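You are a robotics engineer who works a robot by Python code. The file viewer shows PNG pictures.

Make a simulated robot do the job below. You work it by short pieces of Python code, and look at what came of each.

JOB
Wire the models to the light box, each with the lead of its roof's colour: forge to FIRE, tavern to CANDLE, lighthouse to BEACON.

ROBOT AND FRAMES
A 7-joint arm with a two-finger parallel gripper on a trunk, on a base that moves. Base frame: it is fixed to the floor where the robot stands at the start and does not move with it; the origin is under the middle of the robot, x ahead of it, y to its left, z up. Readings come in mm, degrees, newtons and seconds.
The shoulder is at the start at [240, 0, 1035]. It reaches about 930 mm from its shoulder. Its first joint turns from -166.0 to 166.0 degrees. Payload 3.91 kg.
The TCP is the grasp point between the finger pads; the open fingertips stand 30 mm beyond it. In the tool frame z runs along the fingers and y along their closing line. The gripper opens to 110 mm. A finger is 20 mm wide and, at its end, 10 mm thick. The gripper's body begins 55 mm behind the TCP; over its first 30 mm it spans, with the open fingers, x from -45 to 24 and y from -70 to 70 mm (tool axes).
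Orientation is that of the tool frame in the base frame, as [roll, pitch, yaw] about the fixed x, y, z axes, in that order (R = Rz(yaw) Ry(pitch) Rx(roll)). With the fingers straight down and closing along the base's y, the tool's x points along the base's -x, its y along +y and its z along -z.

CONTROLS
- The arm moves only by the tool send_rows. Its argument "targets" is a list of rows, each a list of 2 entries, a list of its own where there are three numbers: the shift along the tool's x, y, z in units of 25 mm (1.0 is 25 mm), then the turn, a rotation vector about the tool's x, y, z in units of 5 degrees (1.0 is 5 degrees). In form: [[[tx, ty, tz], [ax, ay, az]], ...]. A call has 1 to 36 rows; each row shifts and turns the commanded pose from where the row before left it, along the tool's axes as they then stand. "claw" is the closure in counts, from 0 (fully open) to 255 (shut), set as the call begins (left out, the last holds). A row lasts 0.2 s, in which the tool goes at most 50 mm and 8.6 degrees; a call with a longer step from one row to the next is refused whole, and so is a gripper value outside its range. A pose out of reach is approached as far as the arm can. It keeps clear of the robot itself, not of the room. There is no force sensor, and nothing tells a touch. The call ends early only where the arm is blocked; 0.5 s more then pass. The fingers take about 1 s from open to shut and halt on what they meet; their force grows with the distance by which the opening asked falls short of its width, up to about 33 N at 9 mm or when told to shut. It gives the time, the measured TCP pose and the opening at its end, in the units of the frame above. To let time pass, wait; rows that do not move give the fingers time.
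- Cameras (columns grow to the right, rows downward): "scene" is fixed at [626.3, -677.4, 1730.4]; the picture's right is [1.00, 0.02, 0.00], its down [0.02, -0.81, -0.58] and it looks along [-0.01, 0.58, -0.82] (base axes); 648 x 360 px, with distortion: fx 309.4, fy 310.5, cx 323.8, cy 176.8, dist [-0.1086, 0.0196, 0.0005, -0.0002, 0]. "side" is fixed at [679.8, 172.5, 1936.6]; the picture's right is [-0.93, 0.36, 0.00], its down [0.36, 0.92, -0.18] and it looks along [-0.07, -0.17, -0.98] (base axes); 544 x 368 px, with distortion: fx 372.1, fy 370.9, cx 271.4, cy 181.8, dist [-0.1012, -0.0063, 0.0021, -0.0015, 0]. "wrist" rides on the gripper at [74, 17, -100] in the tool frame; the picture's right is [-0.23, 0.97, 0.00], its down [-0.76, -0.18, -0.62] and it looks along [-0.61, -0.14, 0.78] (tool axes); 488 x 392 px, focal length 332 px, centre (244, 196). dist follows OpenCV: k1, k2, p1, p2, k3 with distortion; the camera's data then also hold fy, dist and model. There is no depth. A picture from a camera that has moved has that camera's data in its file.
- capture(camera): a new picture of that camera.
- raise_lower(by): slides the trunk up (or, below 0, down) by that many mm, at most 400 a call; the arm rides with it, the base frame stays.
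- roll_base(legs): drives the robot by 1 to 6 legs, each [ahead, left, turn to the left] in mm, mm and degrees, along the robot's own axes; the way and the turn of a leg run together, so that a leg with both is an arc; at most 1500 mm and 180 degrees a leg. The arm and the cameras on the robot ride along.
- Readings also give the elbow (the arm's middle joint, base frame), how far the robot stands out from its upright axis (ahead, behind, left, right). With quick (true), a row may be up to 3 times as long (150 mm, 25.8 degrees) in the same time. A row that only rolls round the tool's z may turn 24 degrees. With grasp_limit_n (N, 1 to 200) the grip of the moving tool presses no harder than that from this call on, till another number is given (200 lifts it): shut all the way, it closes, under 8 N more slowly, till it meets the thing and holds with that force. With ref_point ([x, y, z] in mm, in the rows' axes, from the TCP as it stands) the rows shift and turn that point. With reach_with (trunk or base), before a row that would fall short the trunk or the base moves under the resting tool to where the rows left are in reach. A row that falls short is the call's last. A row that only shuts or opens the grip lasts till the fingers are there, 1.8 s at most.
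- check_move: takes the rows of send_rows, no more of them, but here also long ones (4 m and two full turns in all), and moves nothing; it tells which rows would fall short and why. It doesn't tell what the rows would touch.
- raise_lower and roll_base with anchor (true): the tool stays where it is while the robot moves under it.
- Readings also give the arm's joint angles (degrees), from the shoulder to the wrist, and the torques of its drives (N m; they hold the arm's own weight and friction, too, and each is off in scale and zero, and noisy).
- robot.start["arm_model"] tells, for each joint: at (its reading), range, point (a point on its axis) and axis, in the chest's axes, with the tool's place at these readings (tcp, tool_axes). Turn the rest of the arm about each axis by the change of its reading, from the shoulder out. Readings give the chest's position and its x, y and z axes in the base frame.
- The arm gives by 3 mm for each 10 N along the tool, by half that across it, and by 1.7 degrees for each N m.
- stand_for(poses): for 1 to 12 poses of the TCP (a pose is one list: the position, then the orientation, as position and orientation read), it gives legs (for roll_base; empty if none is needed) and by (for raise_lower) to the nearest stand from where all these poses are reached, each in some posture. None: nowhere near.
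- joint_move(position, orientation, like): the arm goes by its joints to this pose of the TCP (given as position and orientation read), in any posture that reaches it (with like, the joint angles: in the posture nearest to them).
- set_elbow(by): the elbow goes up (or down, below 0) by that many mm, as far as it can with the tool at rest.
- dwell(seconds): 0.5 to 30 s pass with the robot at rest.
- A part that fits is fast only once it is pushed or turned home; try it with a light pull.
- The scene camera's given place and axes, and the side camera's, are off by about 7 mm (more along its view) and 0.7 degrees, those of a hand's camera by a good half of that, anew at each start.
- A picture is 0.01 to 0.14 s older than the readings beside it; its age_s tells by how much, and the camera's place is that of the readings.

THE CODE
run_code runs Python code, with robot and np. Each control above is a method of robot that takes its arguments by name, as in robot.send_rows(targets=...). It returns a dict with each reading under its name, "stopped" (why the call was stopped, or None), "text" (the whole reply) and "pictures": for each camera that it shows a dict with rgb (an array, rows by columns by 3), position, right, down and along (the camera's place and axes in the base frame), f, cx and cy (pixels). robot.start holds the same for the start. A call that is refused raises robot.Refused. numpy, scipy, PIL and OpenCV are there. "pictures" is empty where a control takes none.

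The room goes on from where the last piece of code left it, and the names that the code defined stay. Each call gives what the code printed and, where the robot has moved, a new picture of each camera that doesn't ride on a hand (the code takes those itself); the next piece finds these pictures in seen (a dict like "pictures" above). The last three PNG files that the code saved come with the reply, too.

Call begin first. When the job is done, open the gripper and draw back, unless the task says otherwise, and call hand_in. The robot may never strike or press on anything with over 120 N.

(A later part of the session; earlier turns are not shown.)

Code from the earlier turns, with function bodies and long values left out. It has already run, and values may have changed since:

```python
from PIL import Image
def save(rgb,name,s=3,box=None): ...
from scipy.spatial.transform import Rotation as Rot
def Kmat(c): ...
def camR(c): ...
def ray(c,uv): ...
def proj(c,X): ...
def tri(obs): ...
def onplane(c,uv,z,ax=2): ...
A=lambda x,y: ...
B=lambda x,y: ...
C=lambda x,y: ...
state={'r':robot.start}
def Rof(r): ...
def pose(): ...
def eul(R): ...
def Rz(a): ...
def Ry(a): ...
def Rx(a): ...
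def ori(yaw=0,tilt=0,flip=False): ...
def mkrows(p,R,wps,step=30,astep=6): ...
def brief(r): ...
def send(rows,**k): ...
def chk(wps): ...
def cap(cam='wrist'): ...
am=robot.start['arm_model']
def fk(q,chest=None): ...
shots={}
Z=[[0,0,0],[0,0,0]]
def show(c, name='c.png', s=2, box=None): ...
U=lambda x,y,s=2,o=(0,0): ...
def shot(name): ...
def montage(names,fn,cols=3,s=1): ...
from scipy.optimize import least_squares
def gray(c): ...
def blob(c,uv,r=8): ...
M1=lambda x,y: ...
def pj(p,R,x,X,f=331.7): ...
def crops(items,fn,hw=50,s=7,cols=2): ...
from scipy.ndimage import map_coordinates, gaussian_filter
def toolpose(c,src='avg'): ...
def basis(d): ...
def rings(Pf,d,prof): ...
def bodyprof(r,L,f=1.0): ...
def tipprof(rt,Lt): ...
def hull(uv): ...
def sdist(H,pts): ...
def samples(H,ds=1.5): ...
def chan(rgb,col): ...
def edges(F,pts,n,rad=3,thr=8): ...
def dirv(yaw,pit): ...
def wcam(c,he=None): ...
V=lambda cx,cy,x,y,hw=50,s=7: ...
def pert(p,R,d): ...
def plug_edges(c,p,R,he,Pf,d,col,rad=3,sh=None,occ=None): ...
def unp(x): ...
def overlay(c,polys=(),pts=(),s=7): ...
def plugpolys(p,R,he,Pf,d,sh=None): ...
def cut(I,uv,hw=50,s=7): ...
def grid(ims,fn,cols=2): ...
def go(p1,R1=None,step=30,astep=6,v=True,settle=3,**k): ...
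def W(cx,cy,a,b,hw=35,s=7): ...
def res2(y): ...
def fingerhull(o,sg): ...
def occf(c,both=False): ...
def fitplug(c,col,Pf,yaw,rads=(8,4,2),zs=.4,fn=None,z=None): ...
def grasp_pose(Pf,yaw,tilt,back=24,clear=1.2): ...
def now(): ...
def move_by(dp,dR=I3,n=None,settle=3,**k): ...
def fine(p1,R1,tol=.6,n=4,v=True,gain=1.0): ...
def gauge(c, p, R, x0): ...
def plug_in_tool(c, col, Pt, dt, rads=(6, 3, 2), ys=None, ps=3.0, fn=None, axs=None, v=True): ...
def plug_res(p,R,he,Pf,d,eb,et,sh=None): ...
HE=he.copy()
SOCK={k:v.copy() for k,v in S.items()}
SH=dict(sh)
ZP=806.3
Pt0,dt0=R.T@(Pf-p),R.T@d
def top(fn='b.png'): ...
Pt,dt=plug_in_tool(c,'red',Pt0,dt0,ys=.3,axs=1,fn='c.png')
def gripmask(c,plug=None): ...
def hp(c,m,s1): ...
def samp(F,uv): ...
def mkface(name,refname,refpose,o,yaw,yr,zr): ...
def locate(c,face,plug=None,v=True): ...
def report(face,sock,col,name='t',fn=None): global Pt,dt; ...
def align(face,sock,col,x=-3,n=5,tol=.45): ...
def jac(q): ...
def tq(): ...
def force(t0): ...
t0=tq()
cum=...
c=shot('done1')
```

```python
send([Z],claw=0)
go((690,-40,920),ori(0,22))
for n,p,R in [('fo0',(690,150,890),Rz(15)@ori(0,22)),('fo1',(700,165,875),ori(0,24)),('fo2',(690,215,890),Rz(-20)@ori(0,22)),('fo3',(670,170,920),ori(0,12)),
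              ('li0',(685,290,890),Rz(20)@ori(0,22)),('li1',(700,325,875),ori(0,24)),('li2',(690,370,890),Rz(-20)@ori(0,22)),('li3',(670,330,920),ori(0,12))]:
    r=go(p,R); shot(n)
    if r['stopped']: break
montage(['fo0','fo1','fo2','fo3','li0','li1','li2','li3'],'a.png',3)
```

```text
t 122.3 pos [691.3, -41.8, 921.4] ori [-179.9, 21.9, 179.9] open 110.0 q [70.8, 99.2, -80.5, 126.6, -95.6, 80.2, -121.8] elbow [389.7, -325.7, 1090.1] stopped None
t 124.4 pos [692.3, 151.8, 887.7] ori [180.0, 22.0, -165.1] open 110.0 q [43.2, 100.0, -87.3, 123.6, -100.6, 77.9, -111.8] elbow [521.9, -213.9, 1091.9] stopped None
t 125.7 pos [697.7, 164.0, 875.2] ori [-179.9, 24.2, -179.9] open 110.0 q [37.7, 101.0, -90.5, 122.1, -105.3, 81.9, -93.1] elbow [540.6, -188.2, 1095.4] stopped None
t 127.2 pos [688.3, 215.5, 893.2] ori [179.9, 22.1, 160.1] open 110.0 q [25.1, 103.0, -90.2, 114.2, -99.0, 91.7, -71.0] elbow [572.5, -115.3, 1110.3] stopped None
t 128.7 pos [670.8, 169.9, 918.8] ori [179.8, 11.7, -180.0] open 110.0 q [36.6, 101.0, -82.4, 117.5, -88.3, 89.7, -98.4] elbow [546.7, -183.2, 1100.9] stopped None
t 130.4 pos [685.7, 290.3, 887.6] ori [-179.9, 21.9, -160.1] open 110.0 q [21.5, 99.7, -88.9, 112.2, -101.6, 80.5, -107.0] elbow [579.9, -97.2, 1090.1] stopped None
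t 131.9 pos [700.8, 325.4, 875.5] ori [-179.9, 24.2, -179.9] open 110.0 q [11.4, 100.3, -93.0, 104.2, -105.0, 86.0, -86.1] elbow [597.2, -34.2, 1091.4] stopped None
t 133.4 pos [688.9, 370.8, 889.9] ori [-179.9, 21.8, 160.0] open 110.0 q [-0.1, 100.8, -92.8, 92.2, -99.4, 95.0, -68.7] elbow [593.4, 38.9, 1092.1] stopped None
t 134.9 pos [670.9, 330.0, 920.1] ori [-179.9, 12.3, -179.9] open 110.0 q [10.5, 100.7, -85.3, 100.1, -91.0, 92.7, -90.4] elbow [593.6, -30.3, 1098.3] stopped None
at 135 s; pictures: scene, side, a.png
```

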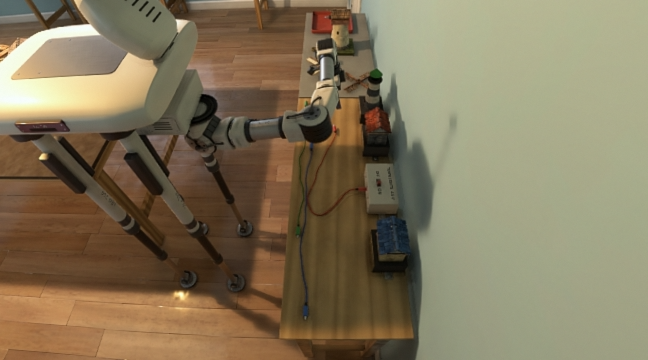

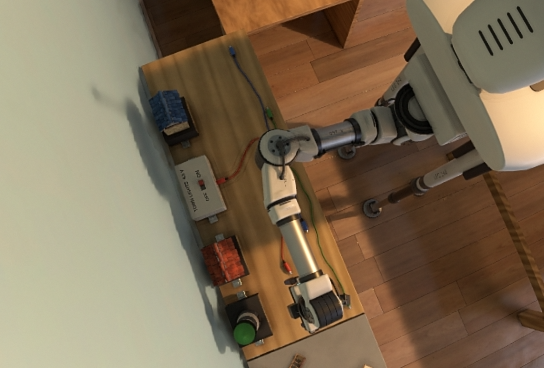

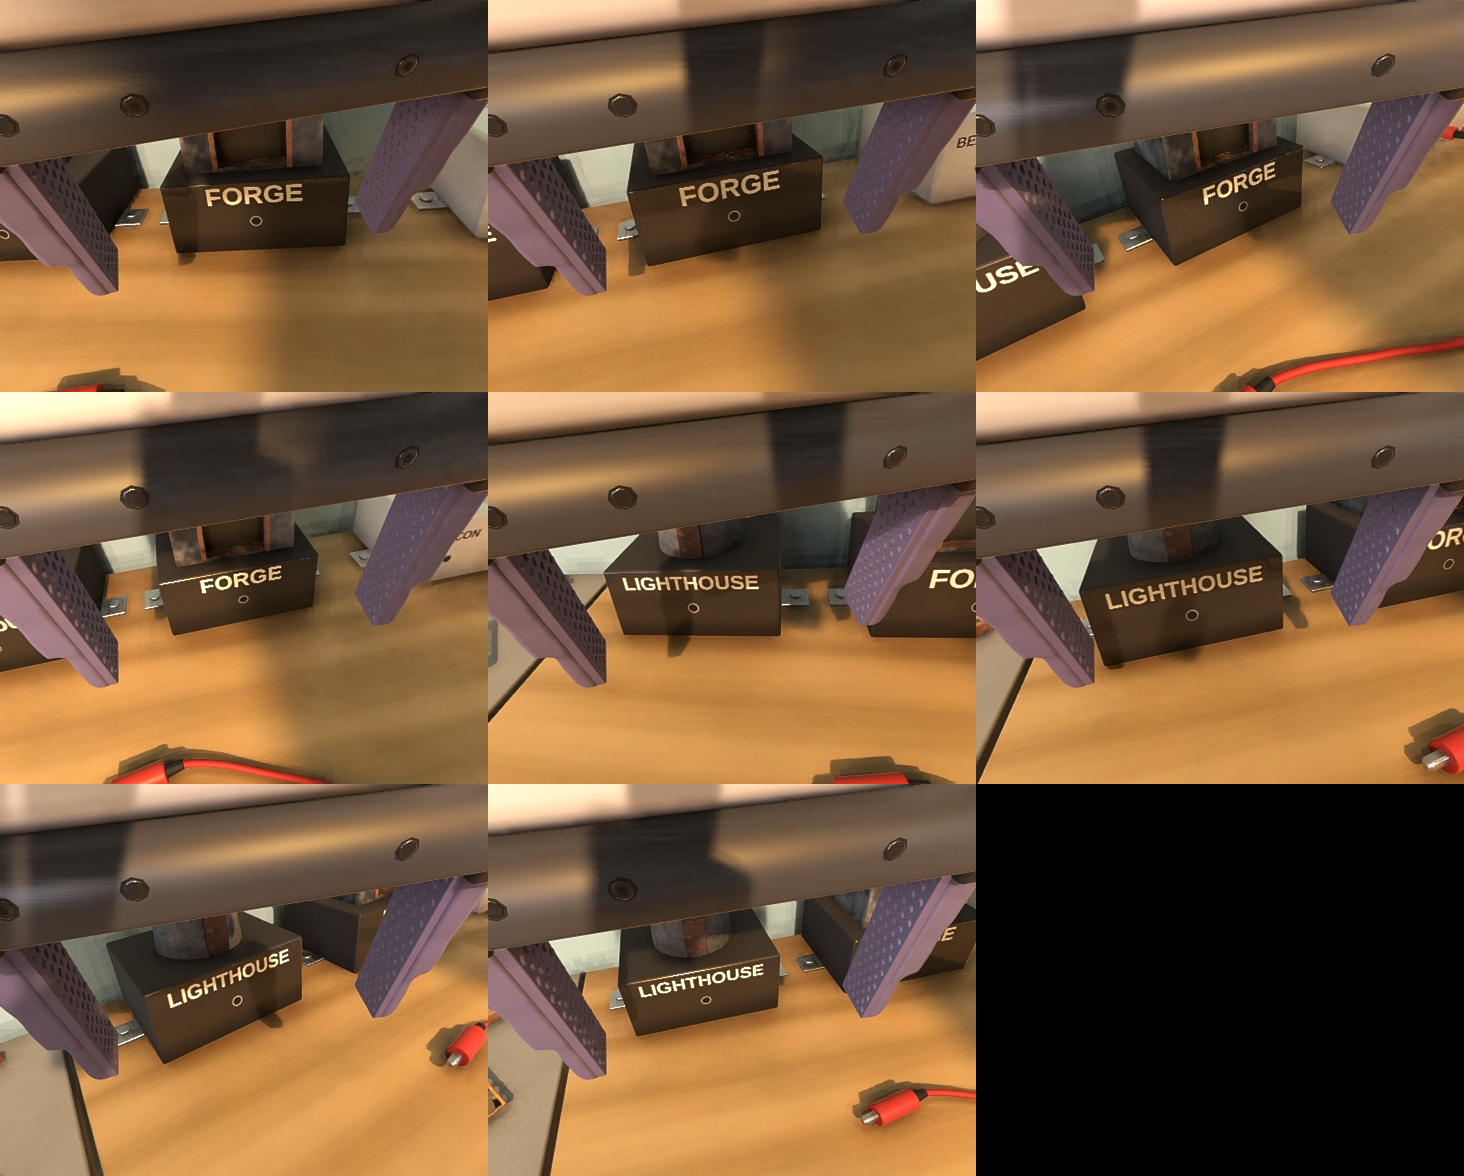

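```python
from scipy.optimize import minimize
def ringfit(c,uv,X0,rad=3.55):
    p,R=toolpose(c); g=gaussian_filter(gray(c),.6)
    Q=pj(p,R,HE,rings(X0,np.array([1.,0,0]),[(0,rad)]))-pj(p,R,HE,X0)
    f=lambda x:-np.sqrt(map_coordinates(g,[Q[:,1]*x[2]+x[1],Q[:,0]*x[2]+x[0]],order=3)).mean()
    best=min(([uv[0]+a,uv[1]+b,1] for a in(-1,0,1) for b in(-1,0,1)),key=f)
    s=minimize(f,best,method='Nelder-Mead',options=dict(initial_simplex=np.array(best)+np.vstack([np.zeros(3),np.diag([.5,.5,.05])]),xatol=.01,fatol=1e-4))
    return s.x
def socketfit(name,d):
    X0,_=tri([(wcam(shots[n]),uv) for n,uv in d.items()]); o={}
    for n,uv in d.items(): r=ringfit(shots[n],uv,X0); o[n]=r[:2]; print(n,r-np.r_[uv,0],end=' ')
    X,e=tri([(wcam(shots[n]),uv) for n,uv in o.items()]); print('\n',name,X,e); SOCK[name]=X; return o
of=socketfit('forge',{'fo0':M1(256,221),'fo1':M1(734,216),'fo2':M1(1243,206),'fo3':M1(243,599)})
ol=socketfit('light',{'li0':M1(693,608),'li1':M1(1192,615),'li2':M1(237,1000),'li3':M1(706,1000)})
for nm,d in {'fL':{'fo0':(175,253),'fo1':(648,264),'fo2':(1175,264),'fo3':(173,635)},'fR':{'fo0':(345,245),'fo1':(820,228),'fo2':(1301,207),'fo3':(313,605)},
             'lL':{'li0':(623,634),'li1':(1106,666),'li2':(165,1062),'li3':(636,1035)},'lR':{'li0':(780,635),'li1':(1282,627),'li2':(301,998),'li3':(777,1007)}}.items():
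    print(nm,*tri([(wcam(shots[n]),M1(*xy)) for n,xy in d.items()]))
```

```text
fo0 [0.38 0.5  1.01] fo1 [0.32 0.29 1.  ] fo2 [0.3  0.14 0.99] fo3 [-0.01  0.12  0.98] 
 forge [767.43 154.39 826.56] [0.1, 0.3, 0.3, 0.1]
li0 [-0.02  0.39  1.  ] li1 [0.38 0.12 1.  ] li2 [ 0.14 -0.36  0.99] li3 [0.3  0.26 0.99] 
 light [767.38 334.33 826.47] [0.2, 0.2, 0.4, 0.5]
fL [767.35 213.22 803.06] [0.8, 0.6, 0.7, 0.2]
fR [769.58  94.28 800.88] [0.4, 0.4, 1.0, 0.8]
lL [767.24 392.44 802.91] [0.5, 0.7, 0.4, 1.2]
lR [769.02 275.15 801.63] [0.3, 0.5, 0.3, 0.1]
at 135 s; pictures: none, as the robot has not moved
```

```python
def refpose(n,X,uv):
    p,R=toolpose(shots[n]); s=least_squares(lambda d:np.r_[(pj(p+d,R,HE,X)-uv)*10,d],np.zeros(3)); return p+s.x,R
mkface('forge','fo1',refpose('fo1',SOCK['forge'],of['fo1']),SOCK['forge'],0,(-63,63),(-30,30))
mkface('light','li1',refpose('li1',SOCK['light'],ol['li1']),SOCK['light'],0,(-63,63),(-30,30))
for n in ['fo0','fo2','fo3']: p,R=locate(shots[n],'forge'); print(pj(p,R,HE,SOCK['forge'])-of[n])
for n in ['li0','li2','li3']: p,R=locate(shots[n],'light'); print(pj(p,R,HE,SOCK['light'])-ol[n])
c=shots['li3']; a=onplane(wcam(c),M1(879,1115),ZP); b=onplane(wcam(c),M1(917,1101),ZP); print(a,b)
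yaw=np.degrees(np.arctan2(*(a-b)[[1,0]])); xp=fitplug(c,'red',a,yaw,fn='a.png')
lo,hi=np.array(am['range']).T
def ik(p,R,q0,w=0.002,chest=None,qref=None):
    qref=np.array(q0 if qref is None else qref,float)
    def rs(q):
        pp,RR,_=fk(q,chest); return np.r_[pp-p,np.degrees(Rot.from_matrix(RR.T@R).as_rotvec())*3,(q-qref)*w]
    s=least_squares(rs,np.clip(q0,lo+1,hi-1),bounds=(lo,hi)); return s.x,np.linalg.norm(s.fun[:6]),fk(s.x,chest)[2][3]
gp,gR=grasp_pose(xp[:3],xp[3],24); print(gp)
qR=np.array([37,101,-90,122,-105,82,-150.]); qL=np.array([-80,95,85,125,105,80,30.])
for q0 in (qR,qL):
    print(ik(gp,gR,q0)); print(ik(np.array([742,154,853]),ori(0,24),q0))
    print(ik(*grasp_pose((562,150,806),90,20),q0)); print(ik(np.array([742,-128,853]),ori(0,20),q0))
print(state['r']['chest position'],state['r']['trunk travel left (down, up)'])
```

```text
locate [-1.   -0.31  0.7   0.11  0.04  0.13] n 20745 ncc 0.918
[-0.17  0.1 ]
locate [-0.16  0.08 -0.22 -0.04  0.07 -0.09] n 21000 ncc 0.894
[0.22 0.07]
locate [ 0.07 -0.2   1.17  0.28  0.37 -0.05] n 21000 ncc 0.856
[-0.08  0.14]
locate [ 0.95  0.08 -0.15  0.06  0.14  0.13] n 20478 ncc 0.885
[-0.12  0.08]
locate [ 0.27  0.31  0.6  -0.02  0.18 -0.13] n 20478 ncc 0.838
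[0.25 0.07]
locate [ 0.14 -0.01  0.34  0.07  0.39 -0.09] n 20478 ncc 0.835
[0.02 0.11]
[660.13 248.55 806.3 ] [662.42 221.31 806.3 ]
plug [660.64 251.46 806.47  98.91   2.22] n 73 18 rms 0.49
[664.83 224.72 832.77]
(array([  31.72,  124.  , -116.03,  126.1 ,  -94.45,   25.17, -172.  ]), np.float64(58.06408550445323), array([ 519.12, -134.05, 1216.54]))
(array([  37.46,   91.08,  -88.82,  115.29, -112.02,   85.65, -101.37]), np.float64(8.677052016864661e-05), array([ 548.36, -190.44, 1035.62]))
(array([  52.89,  124.  , -105.39,  144.3 ,  -92.04,   35.54, -172.  ]), np.float64(33.915452143051986), array([ 451.58, -221.21, 1221.62]))
(array([  73.78,   90.96,  -87.95,  114.32, -101.52,   76.38, -138.  ]), np.float64(3.857398549657252e-05), array([ 375.65, -335.3 , 1035.4 ]))
(array([-73.42, 100.05,  98.05, 112.42,  99.97,  96.47,  42.72]), np.float64(4.699866987583198e-05), array([ 376.21,  330.94, 1085.97]))
(array([-77.83,  96.48,  92.25, 115.29, 100.62,  66.46, 138.99]), np.float64(0.00024027169105797218), array([ 351.21,  342.73, 1067.29]))
(array([-77.95, 101.98,  95.2 , 137.74,  95.9 ,  94.9 ,  30.54]), np.float64(2.2530450298229036e-05), array([ 349.33,  338.07, 1099.65]))
(array([-40.49,  99.41,  93.43, 114.33, 102.35,  77.74, 103.57]), np.float64(0.00014637674860426255), array([ 534.5 ,  204.33, 1084.8 ]))
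[141.2, 0.4, 1028.1] [-550.0, 132.0]
at 135 s; pictures: a.png
```

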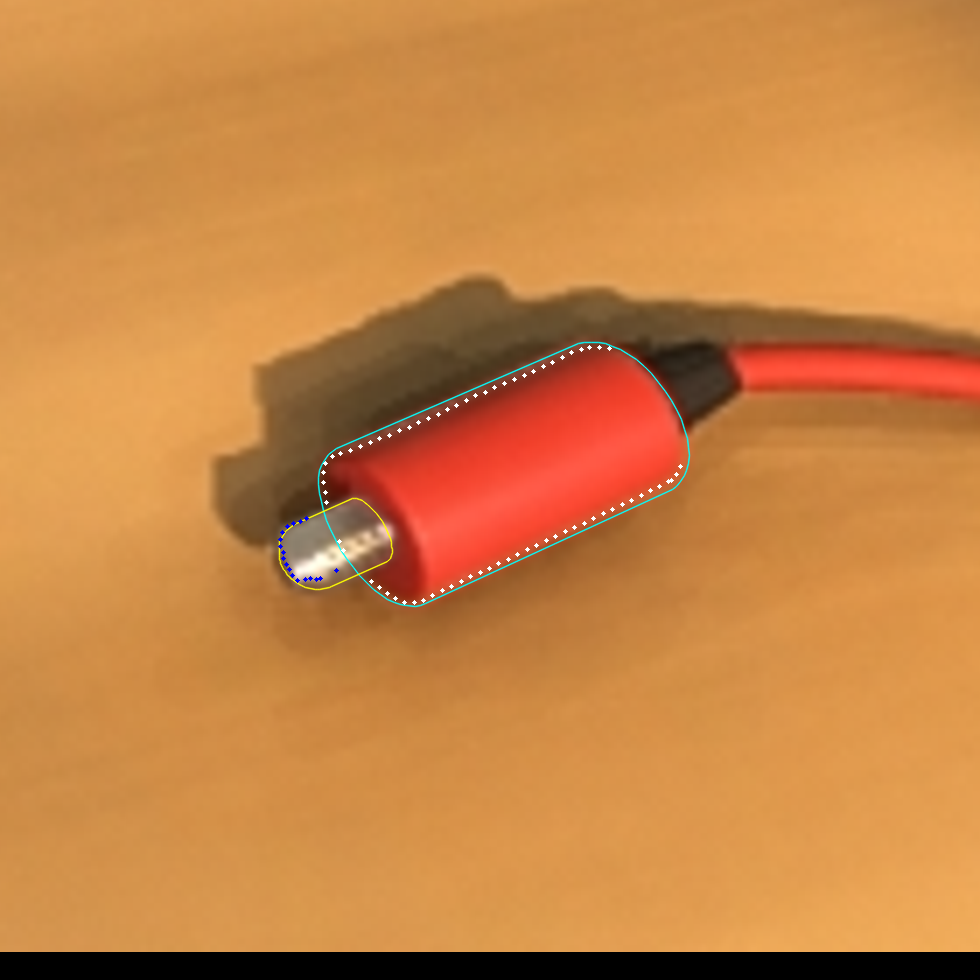

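```python
redL=(xp[:3].copy(),xp[3])
go((590,330,1000),ori(0,10))
q=np.array(state['r']['joint angles'])
q1=q.copy(); q1[5]=12
q2=q1.copy(); q2[4]+=180; q2[5]=-12; q2[6]+=180
q3=q2.copy(); q3[5]=-q[5]
for qq in (q,q1,q2,q3):
    p,R,pts=fk(qq); print(qq,p,eul(R),pts[3],pts[5])
for nm,(p,R) in {'redL':(gp,gR),'forge':(np.array([742,154,853]),ori(0,24)),'blueL':grasp_pose((562,150,806),90,20),'candle':(np.array([742,-128,853]),ori(0,20)),'blueR':grasp_pose((567,-500,806),-90,24),'tav':(np.array([742,-290,853]),ori(0,24))}.items():
    print(nm,ik(p,R,[50,98,-88,120,80,-85,50]))
```

```text
t 136.4 pos [590.0, 328.8, 1003.4] ori [-180.0, 10.0, -179.9] open 110.0 q [10.1, 107.1, -76.0, 106.2, -79.4, 99.6, -81.9] elbow [581.6, -25.3, 1139.8] stopped None
[ 10.1 107.1 -76.  106.2 -79.4  99.6 -81.9] [ 591.63  329.41 1002.75] [-179.98    9.91 -179.94] [ 583.35  -25.75 1142.14] [ 556.33  329.5  1204.69]
[ 10.1 107.1 -76.  106.2 -79.4  12.  -81.9] [ 529.21  532.25 1191.15] [  93.78    1.72 -172.27] [ 583.35  -25.75 1142.14] [ 556.33  329.5  1204.69]
[ 10.1 107.1 -76.  106.2 100.6 -12.   98.1] [ 529.09  532.23 1191.14] [  93.79    1.72 -172.25] [ 583.35  -25.75 1142.14] [ 556.25  329.49 1204.68]
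[ 10.1 107.1 -76.  106.2 100.6 -99.6  98.1] [ 591.53  329.4  1002.74] [-179.97    9.91 -179.94] [ 583.35  -25.75 1142.14] [ 556.25  329.49 1204.68]
redL (array([ 37.83,  80.16, -84.56, 112.39,  93.18, -76.99, -25.75]), np.float64(0.00015844875665114918), array([ 543.24, -189.72,  969.91]))
forge (array([ 37.48,  92.48, -89.7 , 115.26,  68.81, -84.33,  79.13]), np.float64(6.188603407742332e-05), array([ 547.99, -190.36, 1043.85]))
blueL (array([ 59.13,  83.52, -87.96, 137.71,  91.2 , -76.56, -11.94]), np.float64(0.00013571316331889436), array([ 455.02, -288.59,  988.77]))
candle (array([ 73.77,  91.08, -88.03, 114.29,  78.55, -76.25,  42.02]), np.float64(3.8068040440346786e-05), array([ 375.58, -335.27, 1036.14]))
blueR (array([100.99,  92.34, -93.06, 101.92,  67.62, -87.16,  92.17]), np.float64(7.835899965584143e-05), array([ 207.15, -359.47, 1040.92]))
tav (array([ 85.61,  87.49, -86.18, 101.82,  81.48, -71.2 ,  16.96]), np.float64(8.930046586752637e-05), array([ 303.79, -355.57, 1014.72]))
at 136 s; pictures: scene, side
```

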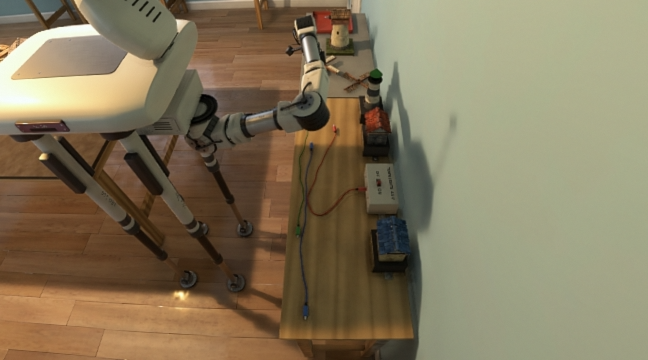

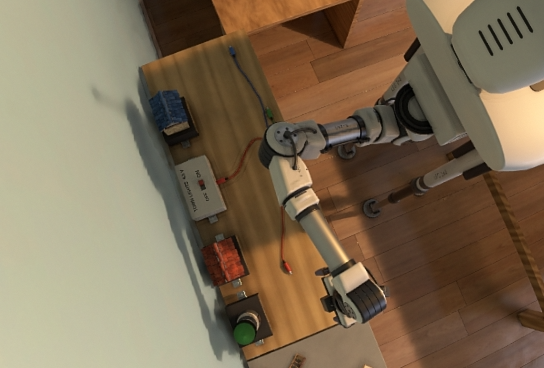

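```python
def jm(qq):
    p,R,_=fk(qq); r=robot.joint_move(position=[float(a) for a in p],orientation=[float(a) for a in eul(R)],like=[float(a) for a in qq]); state['r']=r; brief(r); return r
for qq in (q1,q2,q3):
    r=jm(qq)
    if r['stopped'] or np.abs(np.array(r['joint angles'])-qq).max()>25: print(r['text']); break
```

```text
t 139.0 pos [529.1, 533.1, 1192.8] ori [93.5, 1.8, -172.4] open 110.0 q [9.9, 106.5, -75.8, 106.2, -81.1, 12.2, -80.7] elbow [586.9, -27.4, 1141.5] stopped None
t 143.6 pos [528.5, 531.1, 1193.0] ori [94.0, 1.7, -172.2] open 110.0 q [9.7, 105.7, -74.8, 106.2, 98.1, -13.7, 99.7] elbow [585.4, -22.5, 1136.3] stopped None
t 146.1 pos [590.7, 327.1, 1002.3] ori [179.8, 9.9, -179.9] open 110.0 q [9.6, 105.1, -74.2, 106.1, 99.2, -101.8, 98.4] elbow [586.8, -23.6, 1127.7] stopped None
at 146 s; pictures: scene, side
```

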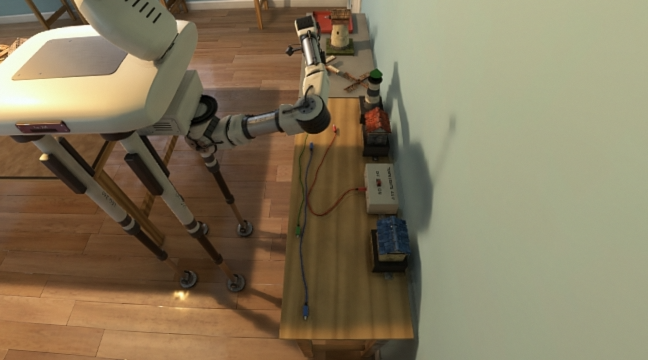

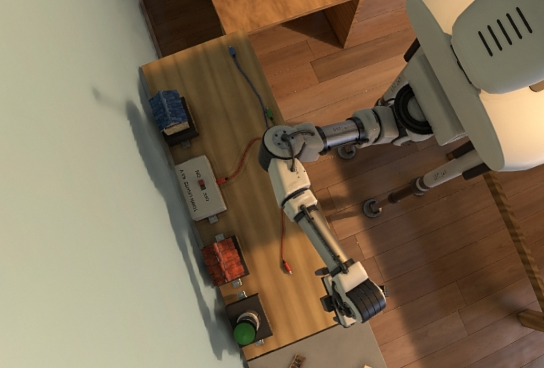

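```python
def approach(col,Pf,yaw,tilt,h,claw=None,fn=None,rads=(8,4,2),back=24):
    gp,gR=grasp_pose(Pf,yaw,tilt,back)
    k={} if claw is None else dict(claw=claw)
    r=go(gp+[0,0,h],gR,step=20,**k)
    assert not r['stopped']
    xp=fitplug(shot('t'),col,Pf,yaw,rads=rads,fn=fn); return xp[:3],xp[3]
def descend(col,Pf,yaw,tilt,hs=(10,0),fn=None,back=24,clear=1.3):
    for h in hs:
        p,R=toolpose(shots['t']); gp,gR=grasp_pose(Pf,yaw,tilt,back,clear)
        move_by(gp+[0,0,h]-p,gR@R.T,step=8)
        xp=fitplug(shot('t'),col,Pf,yaw,rads=(6,3,2),fn=fn); Pf,yaw=xp[:3],xp[3]
        p,R=toolpose(shots['t']); gp,gR=grasp_pose(Pf,yaw,tilt,back,clear); print(' h',h,'off',Rz(-yaw)@(p-gp),np.degrees(Rot.from_matrix(R@gR.T).as_rotvec()),state['r']['joint torques'])
    return Pf,yaw
go((650,250,930),ori(50,20))
Pf,yaw=approach('red',*redL,24,45,claw=175,fn='a.png')
```

```text
t 148.5 pos [648.4, 251.4, 930.8] ori [-179.8, 19.7, -129.9] open 110.0 q [30.5, 89.5, -77.0, 119.7, 83.5, -86.4, 38.8] elbow [568.3, -154.7, 1047.0] stopped None
t 151.0 pos [666.8, 224.9, 878.8] ori [-179.9, 24.2, -81.1] open 34.4 q [36.4, 77.7, -78.0, 112.0, 92.8, -83.5, -24.7] elbow [544.5, -183.4, 974.0] stopped None
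plug [659.4  251.27 807.94  98.93  -0.77] n 90 11 rms 0.43
at 151 s; pictures: scene, side, a.png
```

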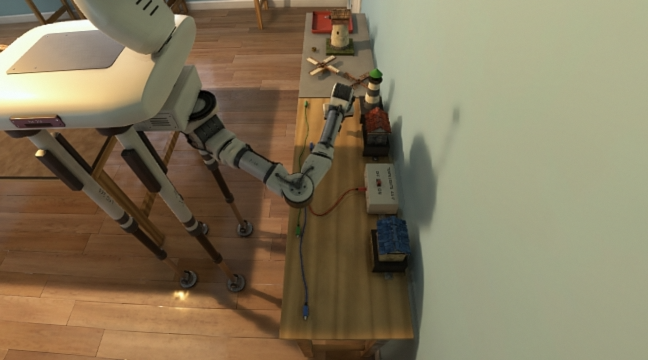

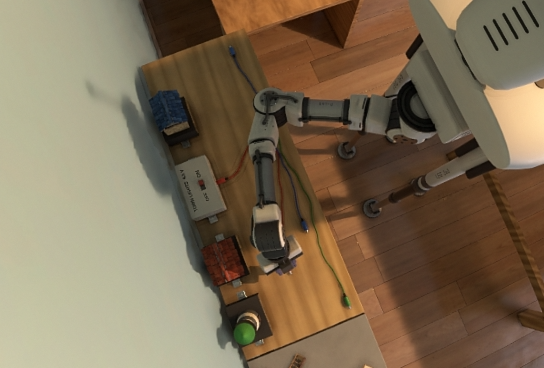

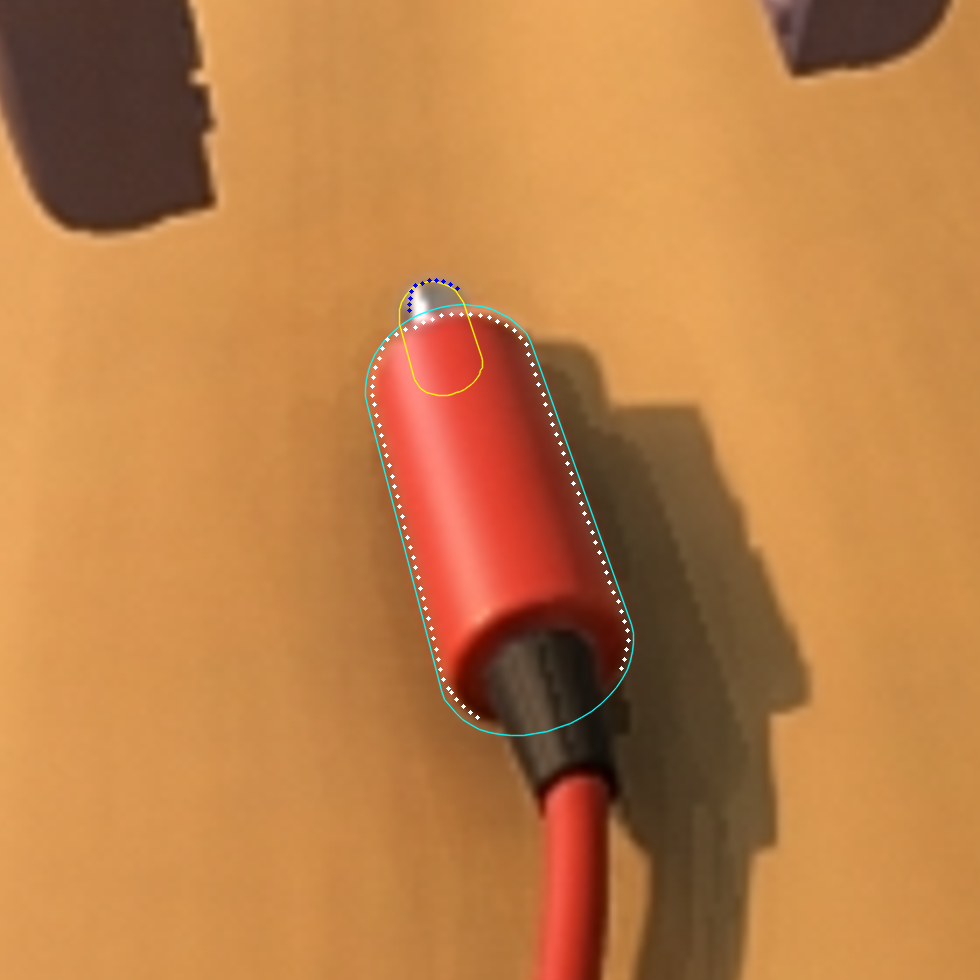

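```python
def fitplug(c,col,Pf,yaw,rads=(8,4,2),zs=.25,fn=None,z=None,pose_=None):
    p,R=pose_ or toolpose(c); x=np.r_[Pf,yaw,0.,1.]; z=ZP if z is None else z
    for rad in rads:
        eb,et=plug_edges(c,p,R,HE,x[:3],dirv(*x[3:5]),col,rad,occ=occf(c,c['open']>20))
        s=least_squares(lambda x:np.r_[plug_res(p,R,HE,x[:3],dirv(*x[3:5]),eb,et,dict(SH,b=x[5]))/np.r_[np.full(len(eb),.7),np.full(len(et),1.5)],(x[2]-z)/zs,(x[4]-.5)/.5,(x[5]-1)/1],x,loss='soft_l1'); x=s.x
    print('plug',x,'n',len(eb),len(et),'rms',round(np.sqrt(np.mean(s.fun**2))*.7,2))
    if fn: Image.fromarray(cut(overlay(c,plugpolys(p,R,HE,x[:3],dirv(*x[3:5])),[(eb,(255,255,255)),(et,(0,0,255))]),pj(p,R,HE,x[:3]-dirv(*x[3:5])*12),70)).save(fn)
    return x
r=robot.set_elbow(by=70); state['r']=r; brief(r)
xp=fitplug(shot('t'),'red',Pf,yaw); Pf,yaw=xp[:3],xp[3]
Pf,yaw=descend('red',Pf,yaw,24,(10,1),fn='a.png'); brief(state['r'])
```

```text
t 152.0 pos [666.5, 225.0, 879.2] ori [-179.8, 24.1, -81.1] open 34.4 q [38.0, 90.8, -85.7, 111.9, 102.5, -71.7, -26.1] elbow [543.8, -197.2, 1042.1] stopped None
plug [658.81 253.3  806.28  99.31   0.35   0.74] n 89 10 rms 0.21
plug [658.91 251.47 806.27  99.33   0.35   1.03] n 89 0 rms 0.26
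 h 10 off [0.95 1.49 8.49] [ 0.17  0.4  -0.08] [0.26, 19.98, 10.32, 0.91, 0.22, 0.43, 0.01]
plug [659.29 252.19 806.31  99.42   0.58   0.9 ] n 89 0 rms 0.27
 h 1 off [-0.31 -0.23  1.43] [-0.25 -0.08 -0.16] [0.34, 19.31, 10.1, 0.6, 0.13, 0.43, -0.01]
t 154.5 pos [664.7, 225.0, 835.1] ori [-179.9, 23.8, -80.7] open 34.4 q [37.9, 89.2, -89.9, 112.2, 99.7, -69.0, -26.9] elbow [546.1, -192.2, 1016.4] stopped None
at 155 s; pictures: scene, side, a.png
```

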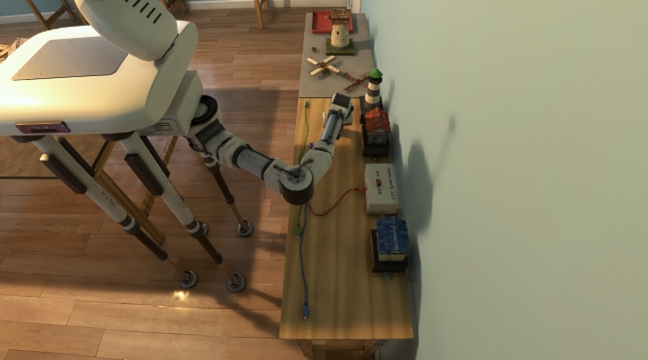

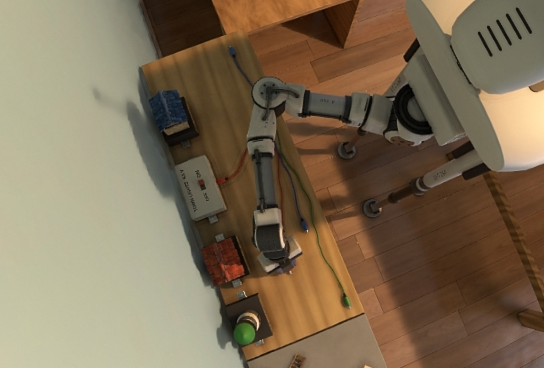

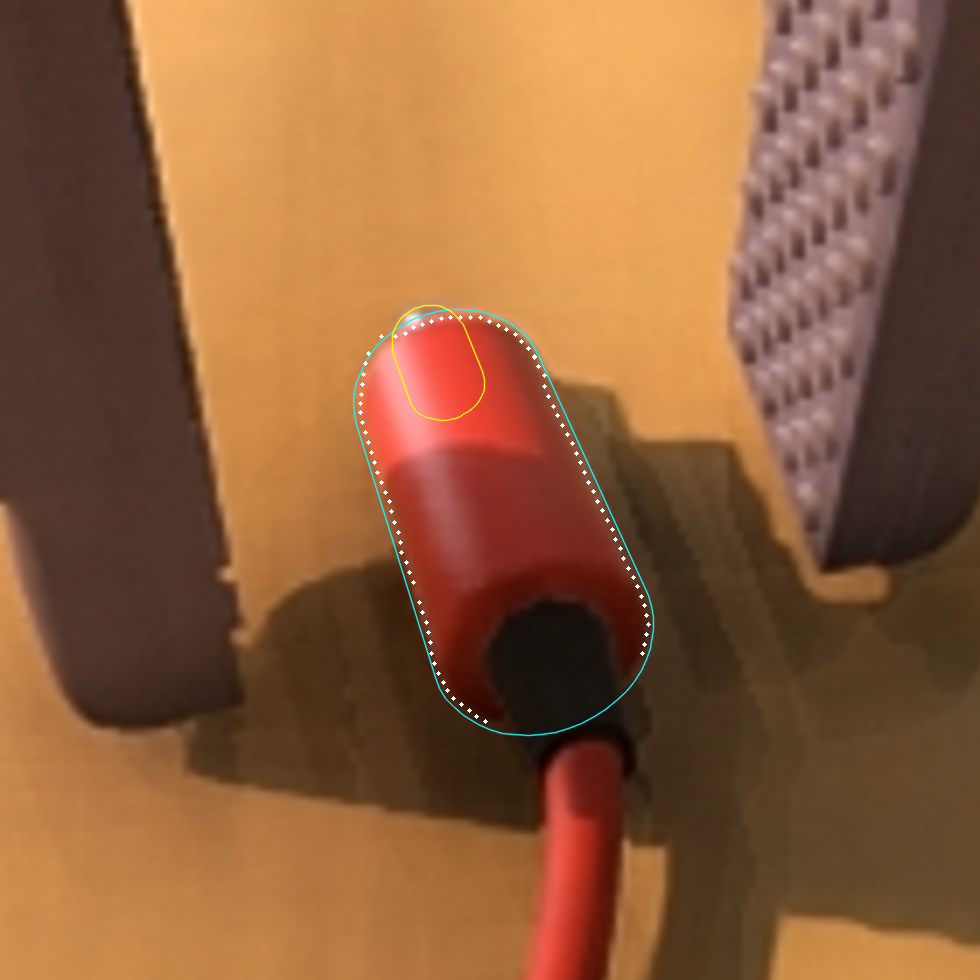

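```python
def grip(col,Pf,yaw,dz=0,lift=25):
    global Pt0,dt0,Pt,dt
    t0=tq()
    if dz: move_by((0,0,dz)); print('F',force(t0))
    c=shot('pre'); xp=fitplug(c,col,Pf,yaw,rads=(5,2)); p,R=toolpose(c)
    Pt0=R.T@(xp[:3]-p); dt0=R.T@dirv(*xp[3:5]); print('pre',Pt0,dt0,'corner z',(p+R@np.array([10,0,30]))[2])
    Pt0[1]=0.15; dt0[1]=0; dt0/=np.linalg.norm(dt0)
    brief(send([Z]*6,claw=255)); print('F',force(t0))
    plug_in_tool(shot('t'),col,Pt0,dt0,ys=.3,axs=1)
    brief(move_by((0,0,lift),step=6))
    Pt,dt=plug_in_tool(shot('t'),col,Pt0,dt0,ys=.3,axs=1,fn='a.png')
grip('red',Pf,yaw,-1.3)
```

```text
F [-0.34 -0.43  0.76]
plug [658.59 251.58 806.28  99.47   0.48   0.93] n 86 0 rms 0.22
pre [-14.09   0.39  35.31] [-0.92  0.    0.4 ] corner z 801.4326764807691
t 157.4 pos [665.4, 225.7, 833.8] ori [-179.9, 23.8, -80.7] open 11.4 q [37.9, 89.1, -90.0, 112.1, 99.6, -69.0, -27.0] elbow [545.1, -190.6, 1018.3] stopped None
F [-0.35 -0.37  0.29]
plug in tool [-13.98  -0.01  35.3    0.06  23.15] n 47 0 rms 0.18
t 159.1 pos [665.7, 225.2, 857.4] ori [-179.9, 23.7, -80.7] open 11.4 q [37.7, 90.3, -87.9, 111.8, 101.5, -70.5, -26.8] elbow [548.6, -193.6, 1033.5] stopped None
plug in tool [-13.95   0.03  35.28   0.09  23.73] n 46 0 rms 0.18
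at 159 s; pictures: scene, side, a.png
```

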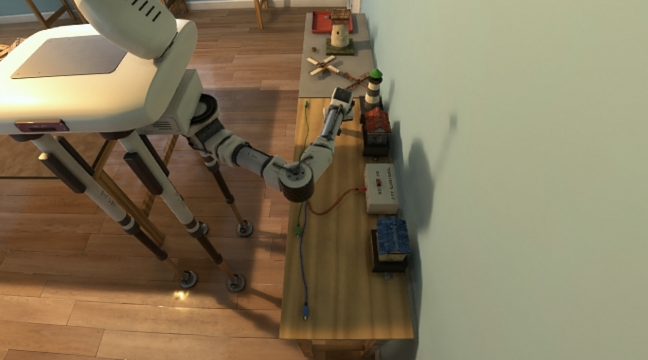

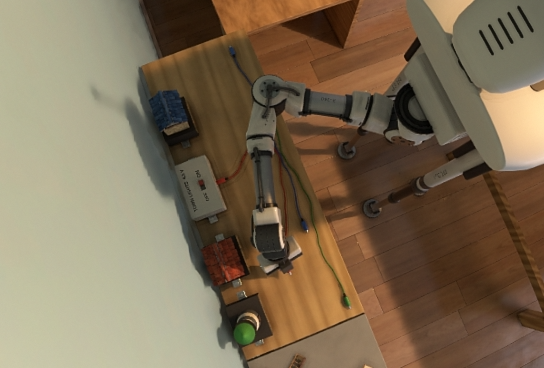

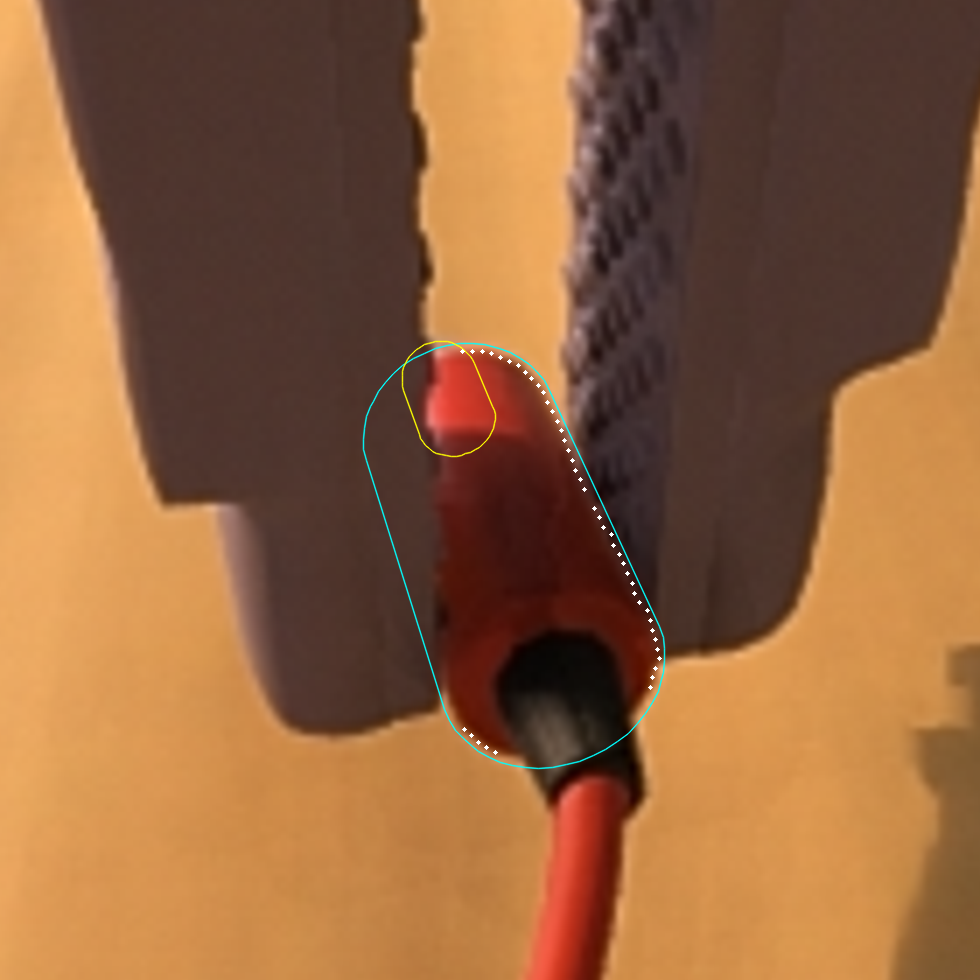

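```python
go((680,205,858),ori(40,23.5),step=10,astep=4)
go((700,175,856),ori(0,23.5),step=10,astep=4)
def prepose(sock,gap,yaw=0):
    t=np.degrees(np.arctan2(dt[2],-dt[0])); R=ori(yaw,t); return sock-dirv(yaw,0)*gap-R@(Pt+dt*SH['Lt']),R
go(*prepose(SOCK['forge'],15),step=8)
tip,D=report('forge',SOCK['forge'],'red',fn='c.png'); show(shots['t'],'a.png'); top()
```

```text
t 162.8 pos [679.1, 204.6, 858.6] ori [-179.8, 23.6, -140.0] open 11.4 q [39.4, 98.0, -91.9, 122.9, 78.4, -67.4, 47.5] elbow [539.1, -196.2, 1079.8] stopped None
t 165.5 pos [701.6, 175.4, 856.5] ori [-179.7, 23.6, -179.8] open 11.4 q [35.1, 100.4, -94.2, 120.7, 73.1, -79.9, 88.6] elbow [547.6, -172.2, 1097.0] stopped None
t 167.0 pos [715.4, 154.3, 852.9] ori [179.7, 23.5, -180.0] open 11.4 q [38.3, 99.4, -94.5, 119.5, 72.4, -78.1, 84.6] elbow [541.3, -193.5, 1091.3] stopped None
tip-sock [-15.11   0.37  -0.3 ] yaw 0.4 pit 0.8 | Pt [-14.09   0.03  35.32] 22.8 | vis-read [0.01 0.16 0.64] | open 11.4 tq [-0.01, 19.73, 9.93, -0.54, -0.52, -0.01, 0.04]
at 167 s; pictures: scene, side, c.png, a.png, b.png
```

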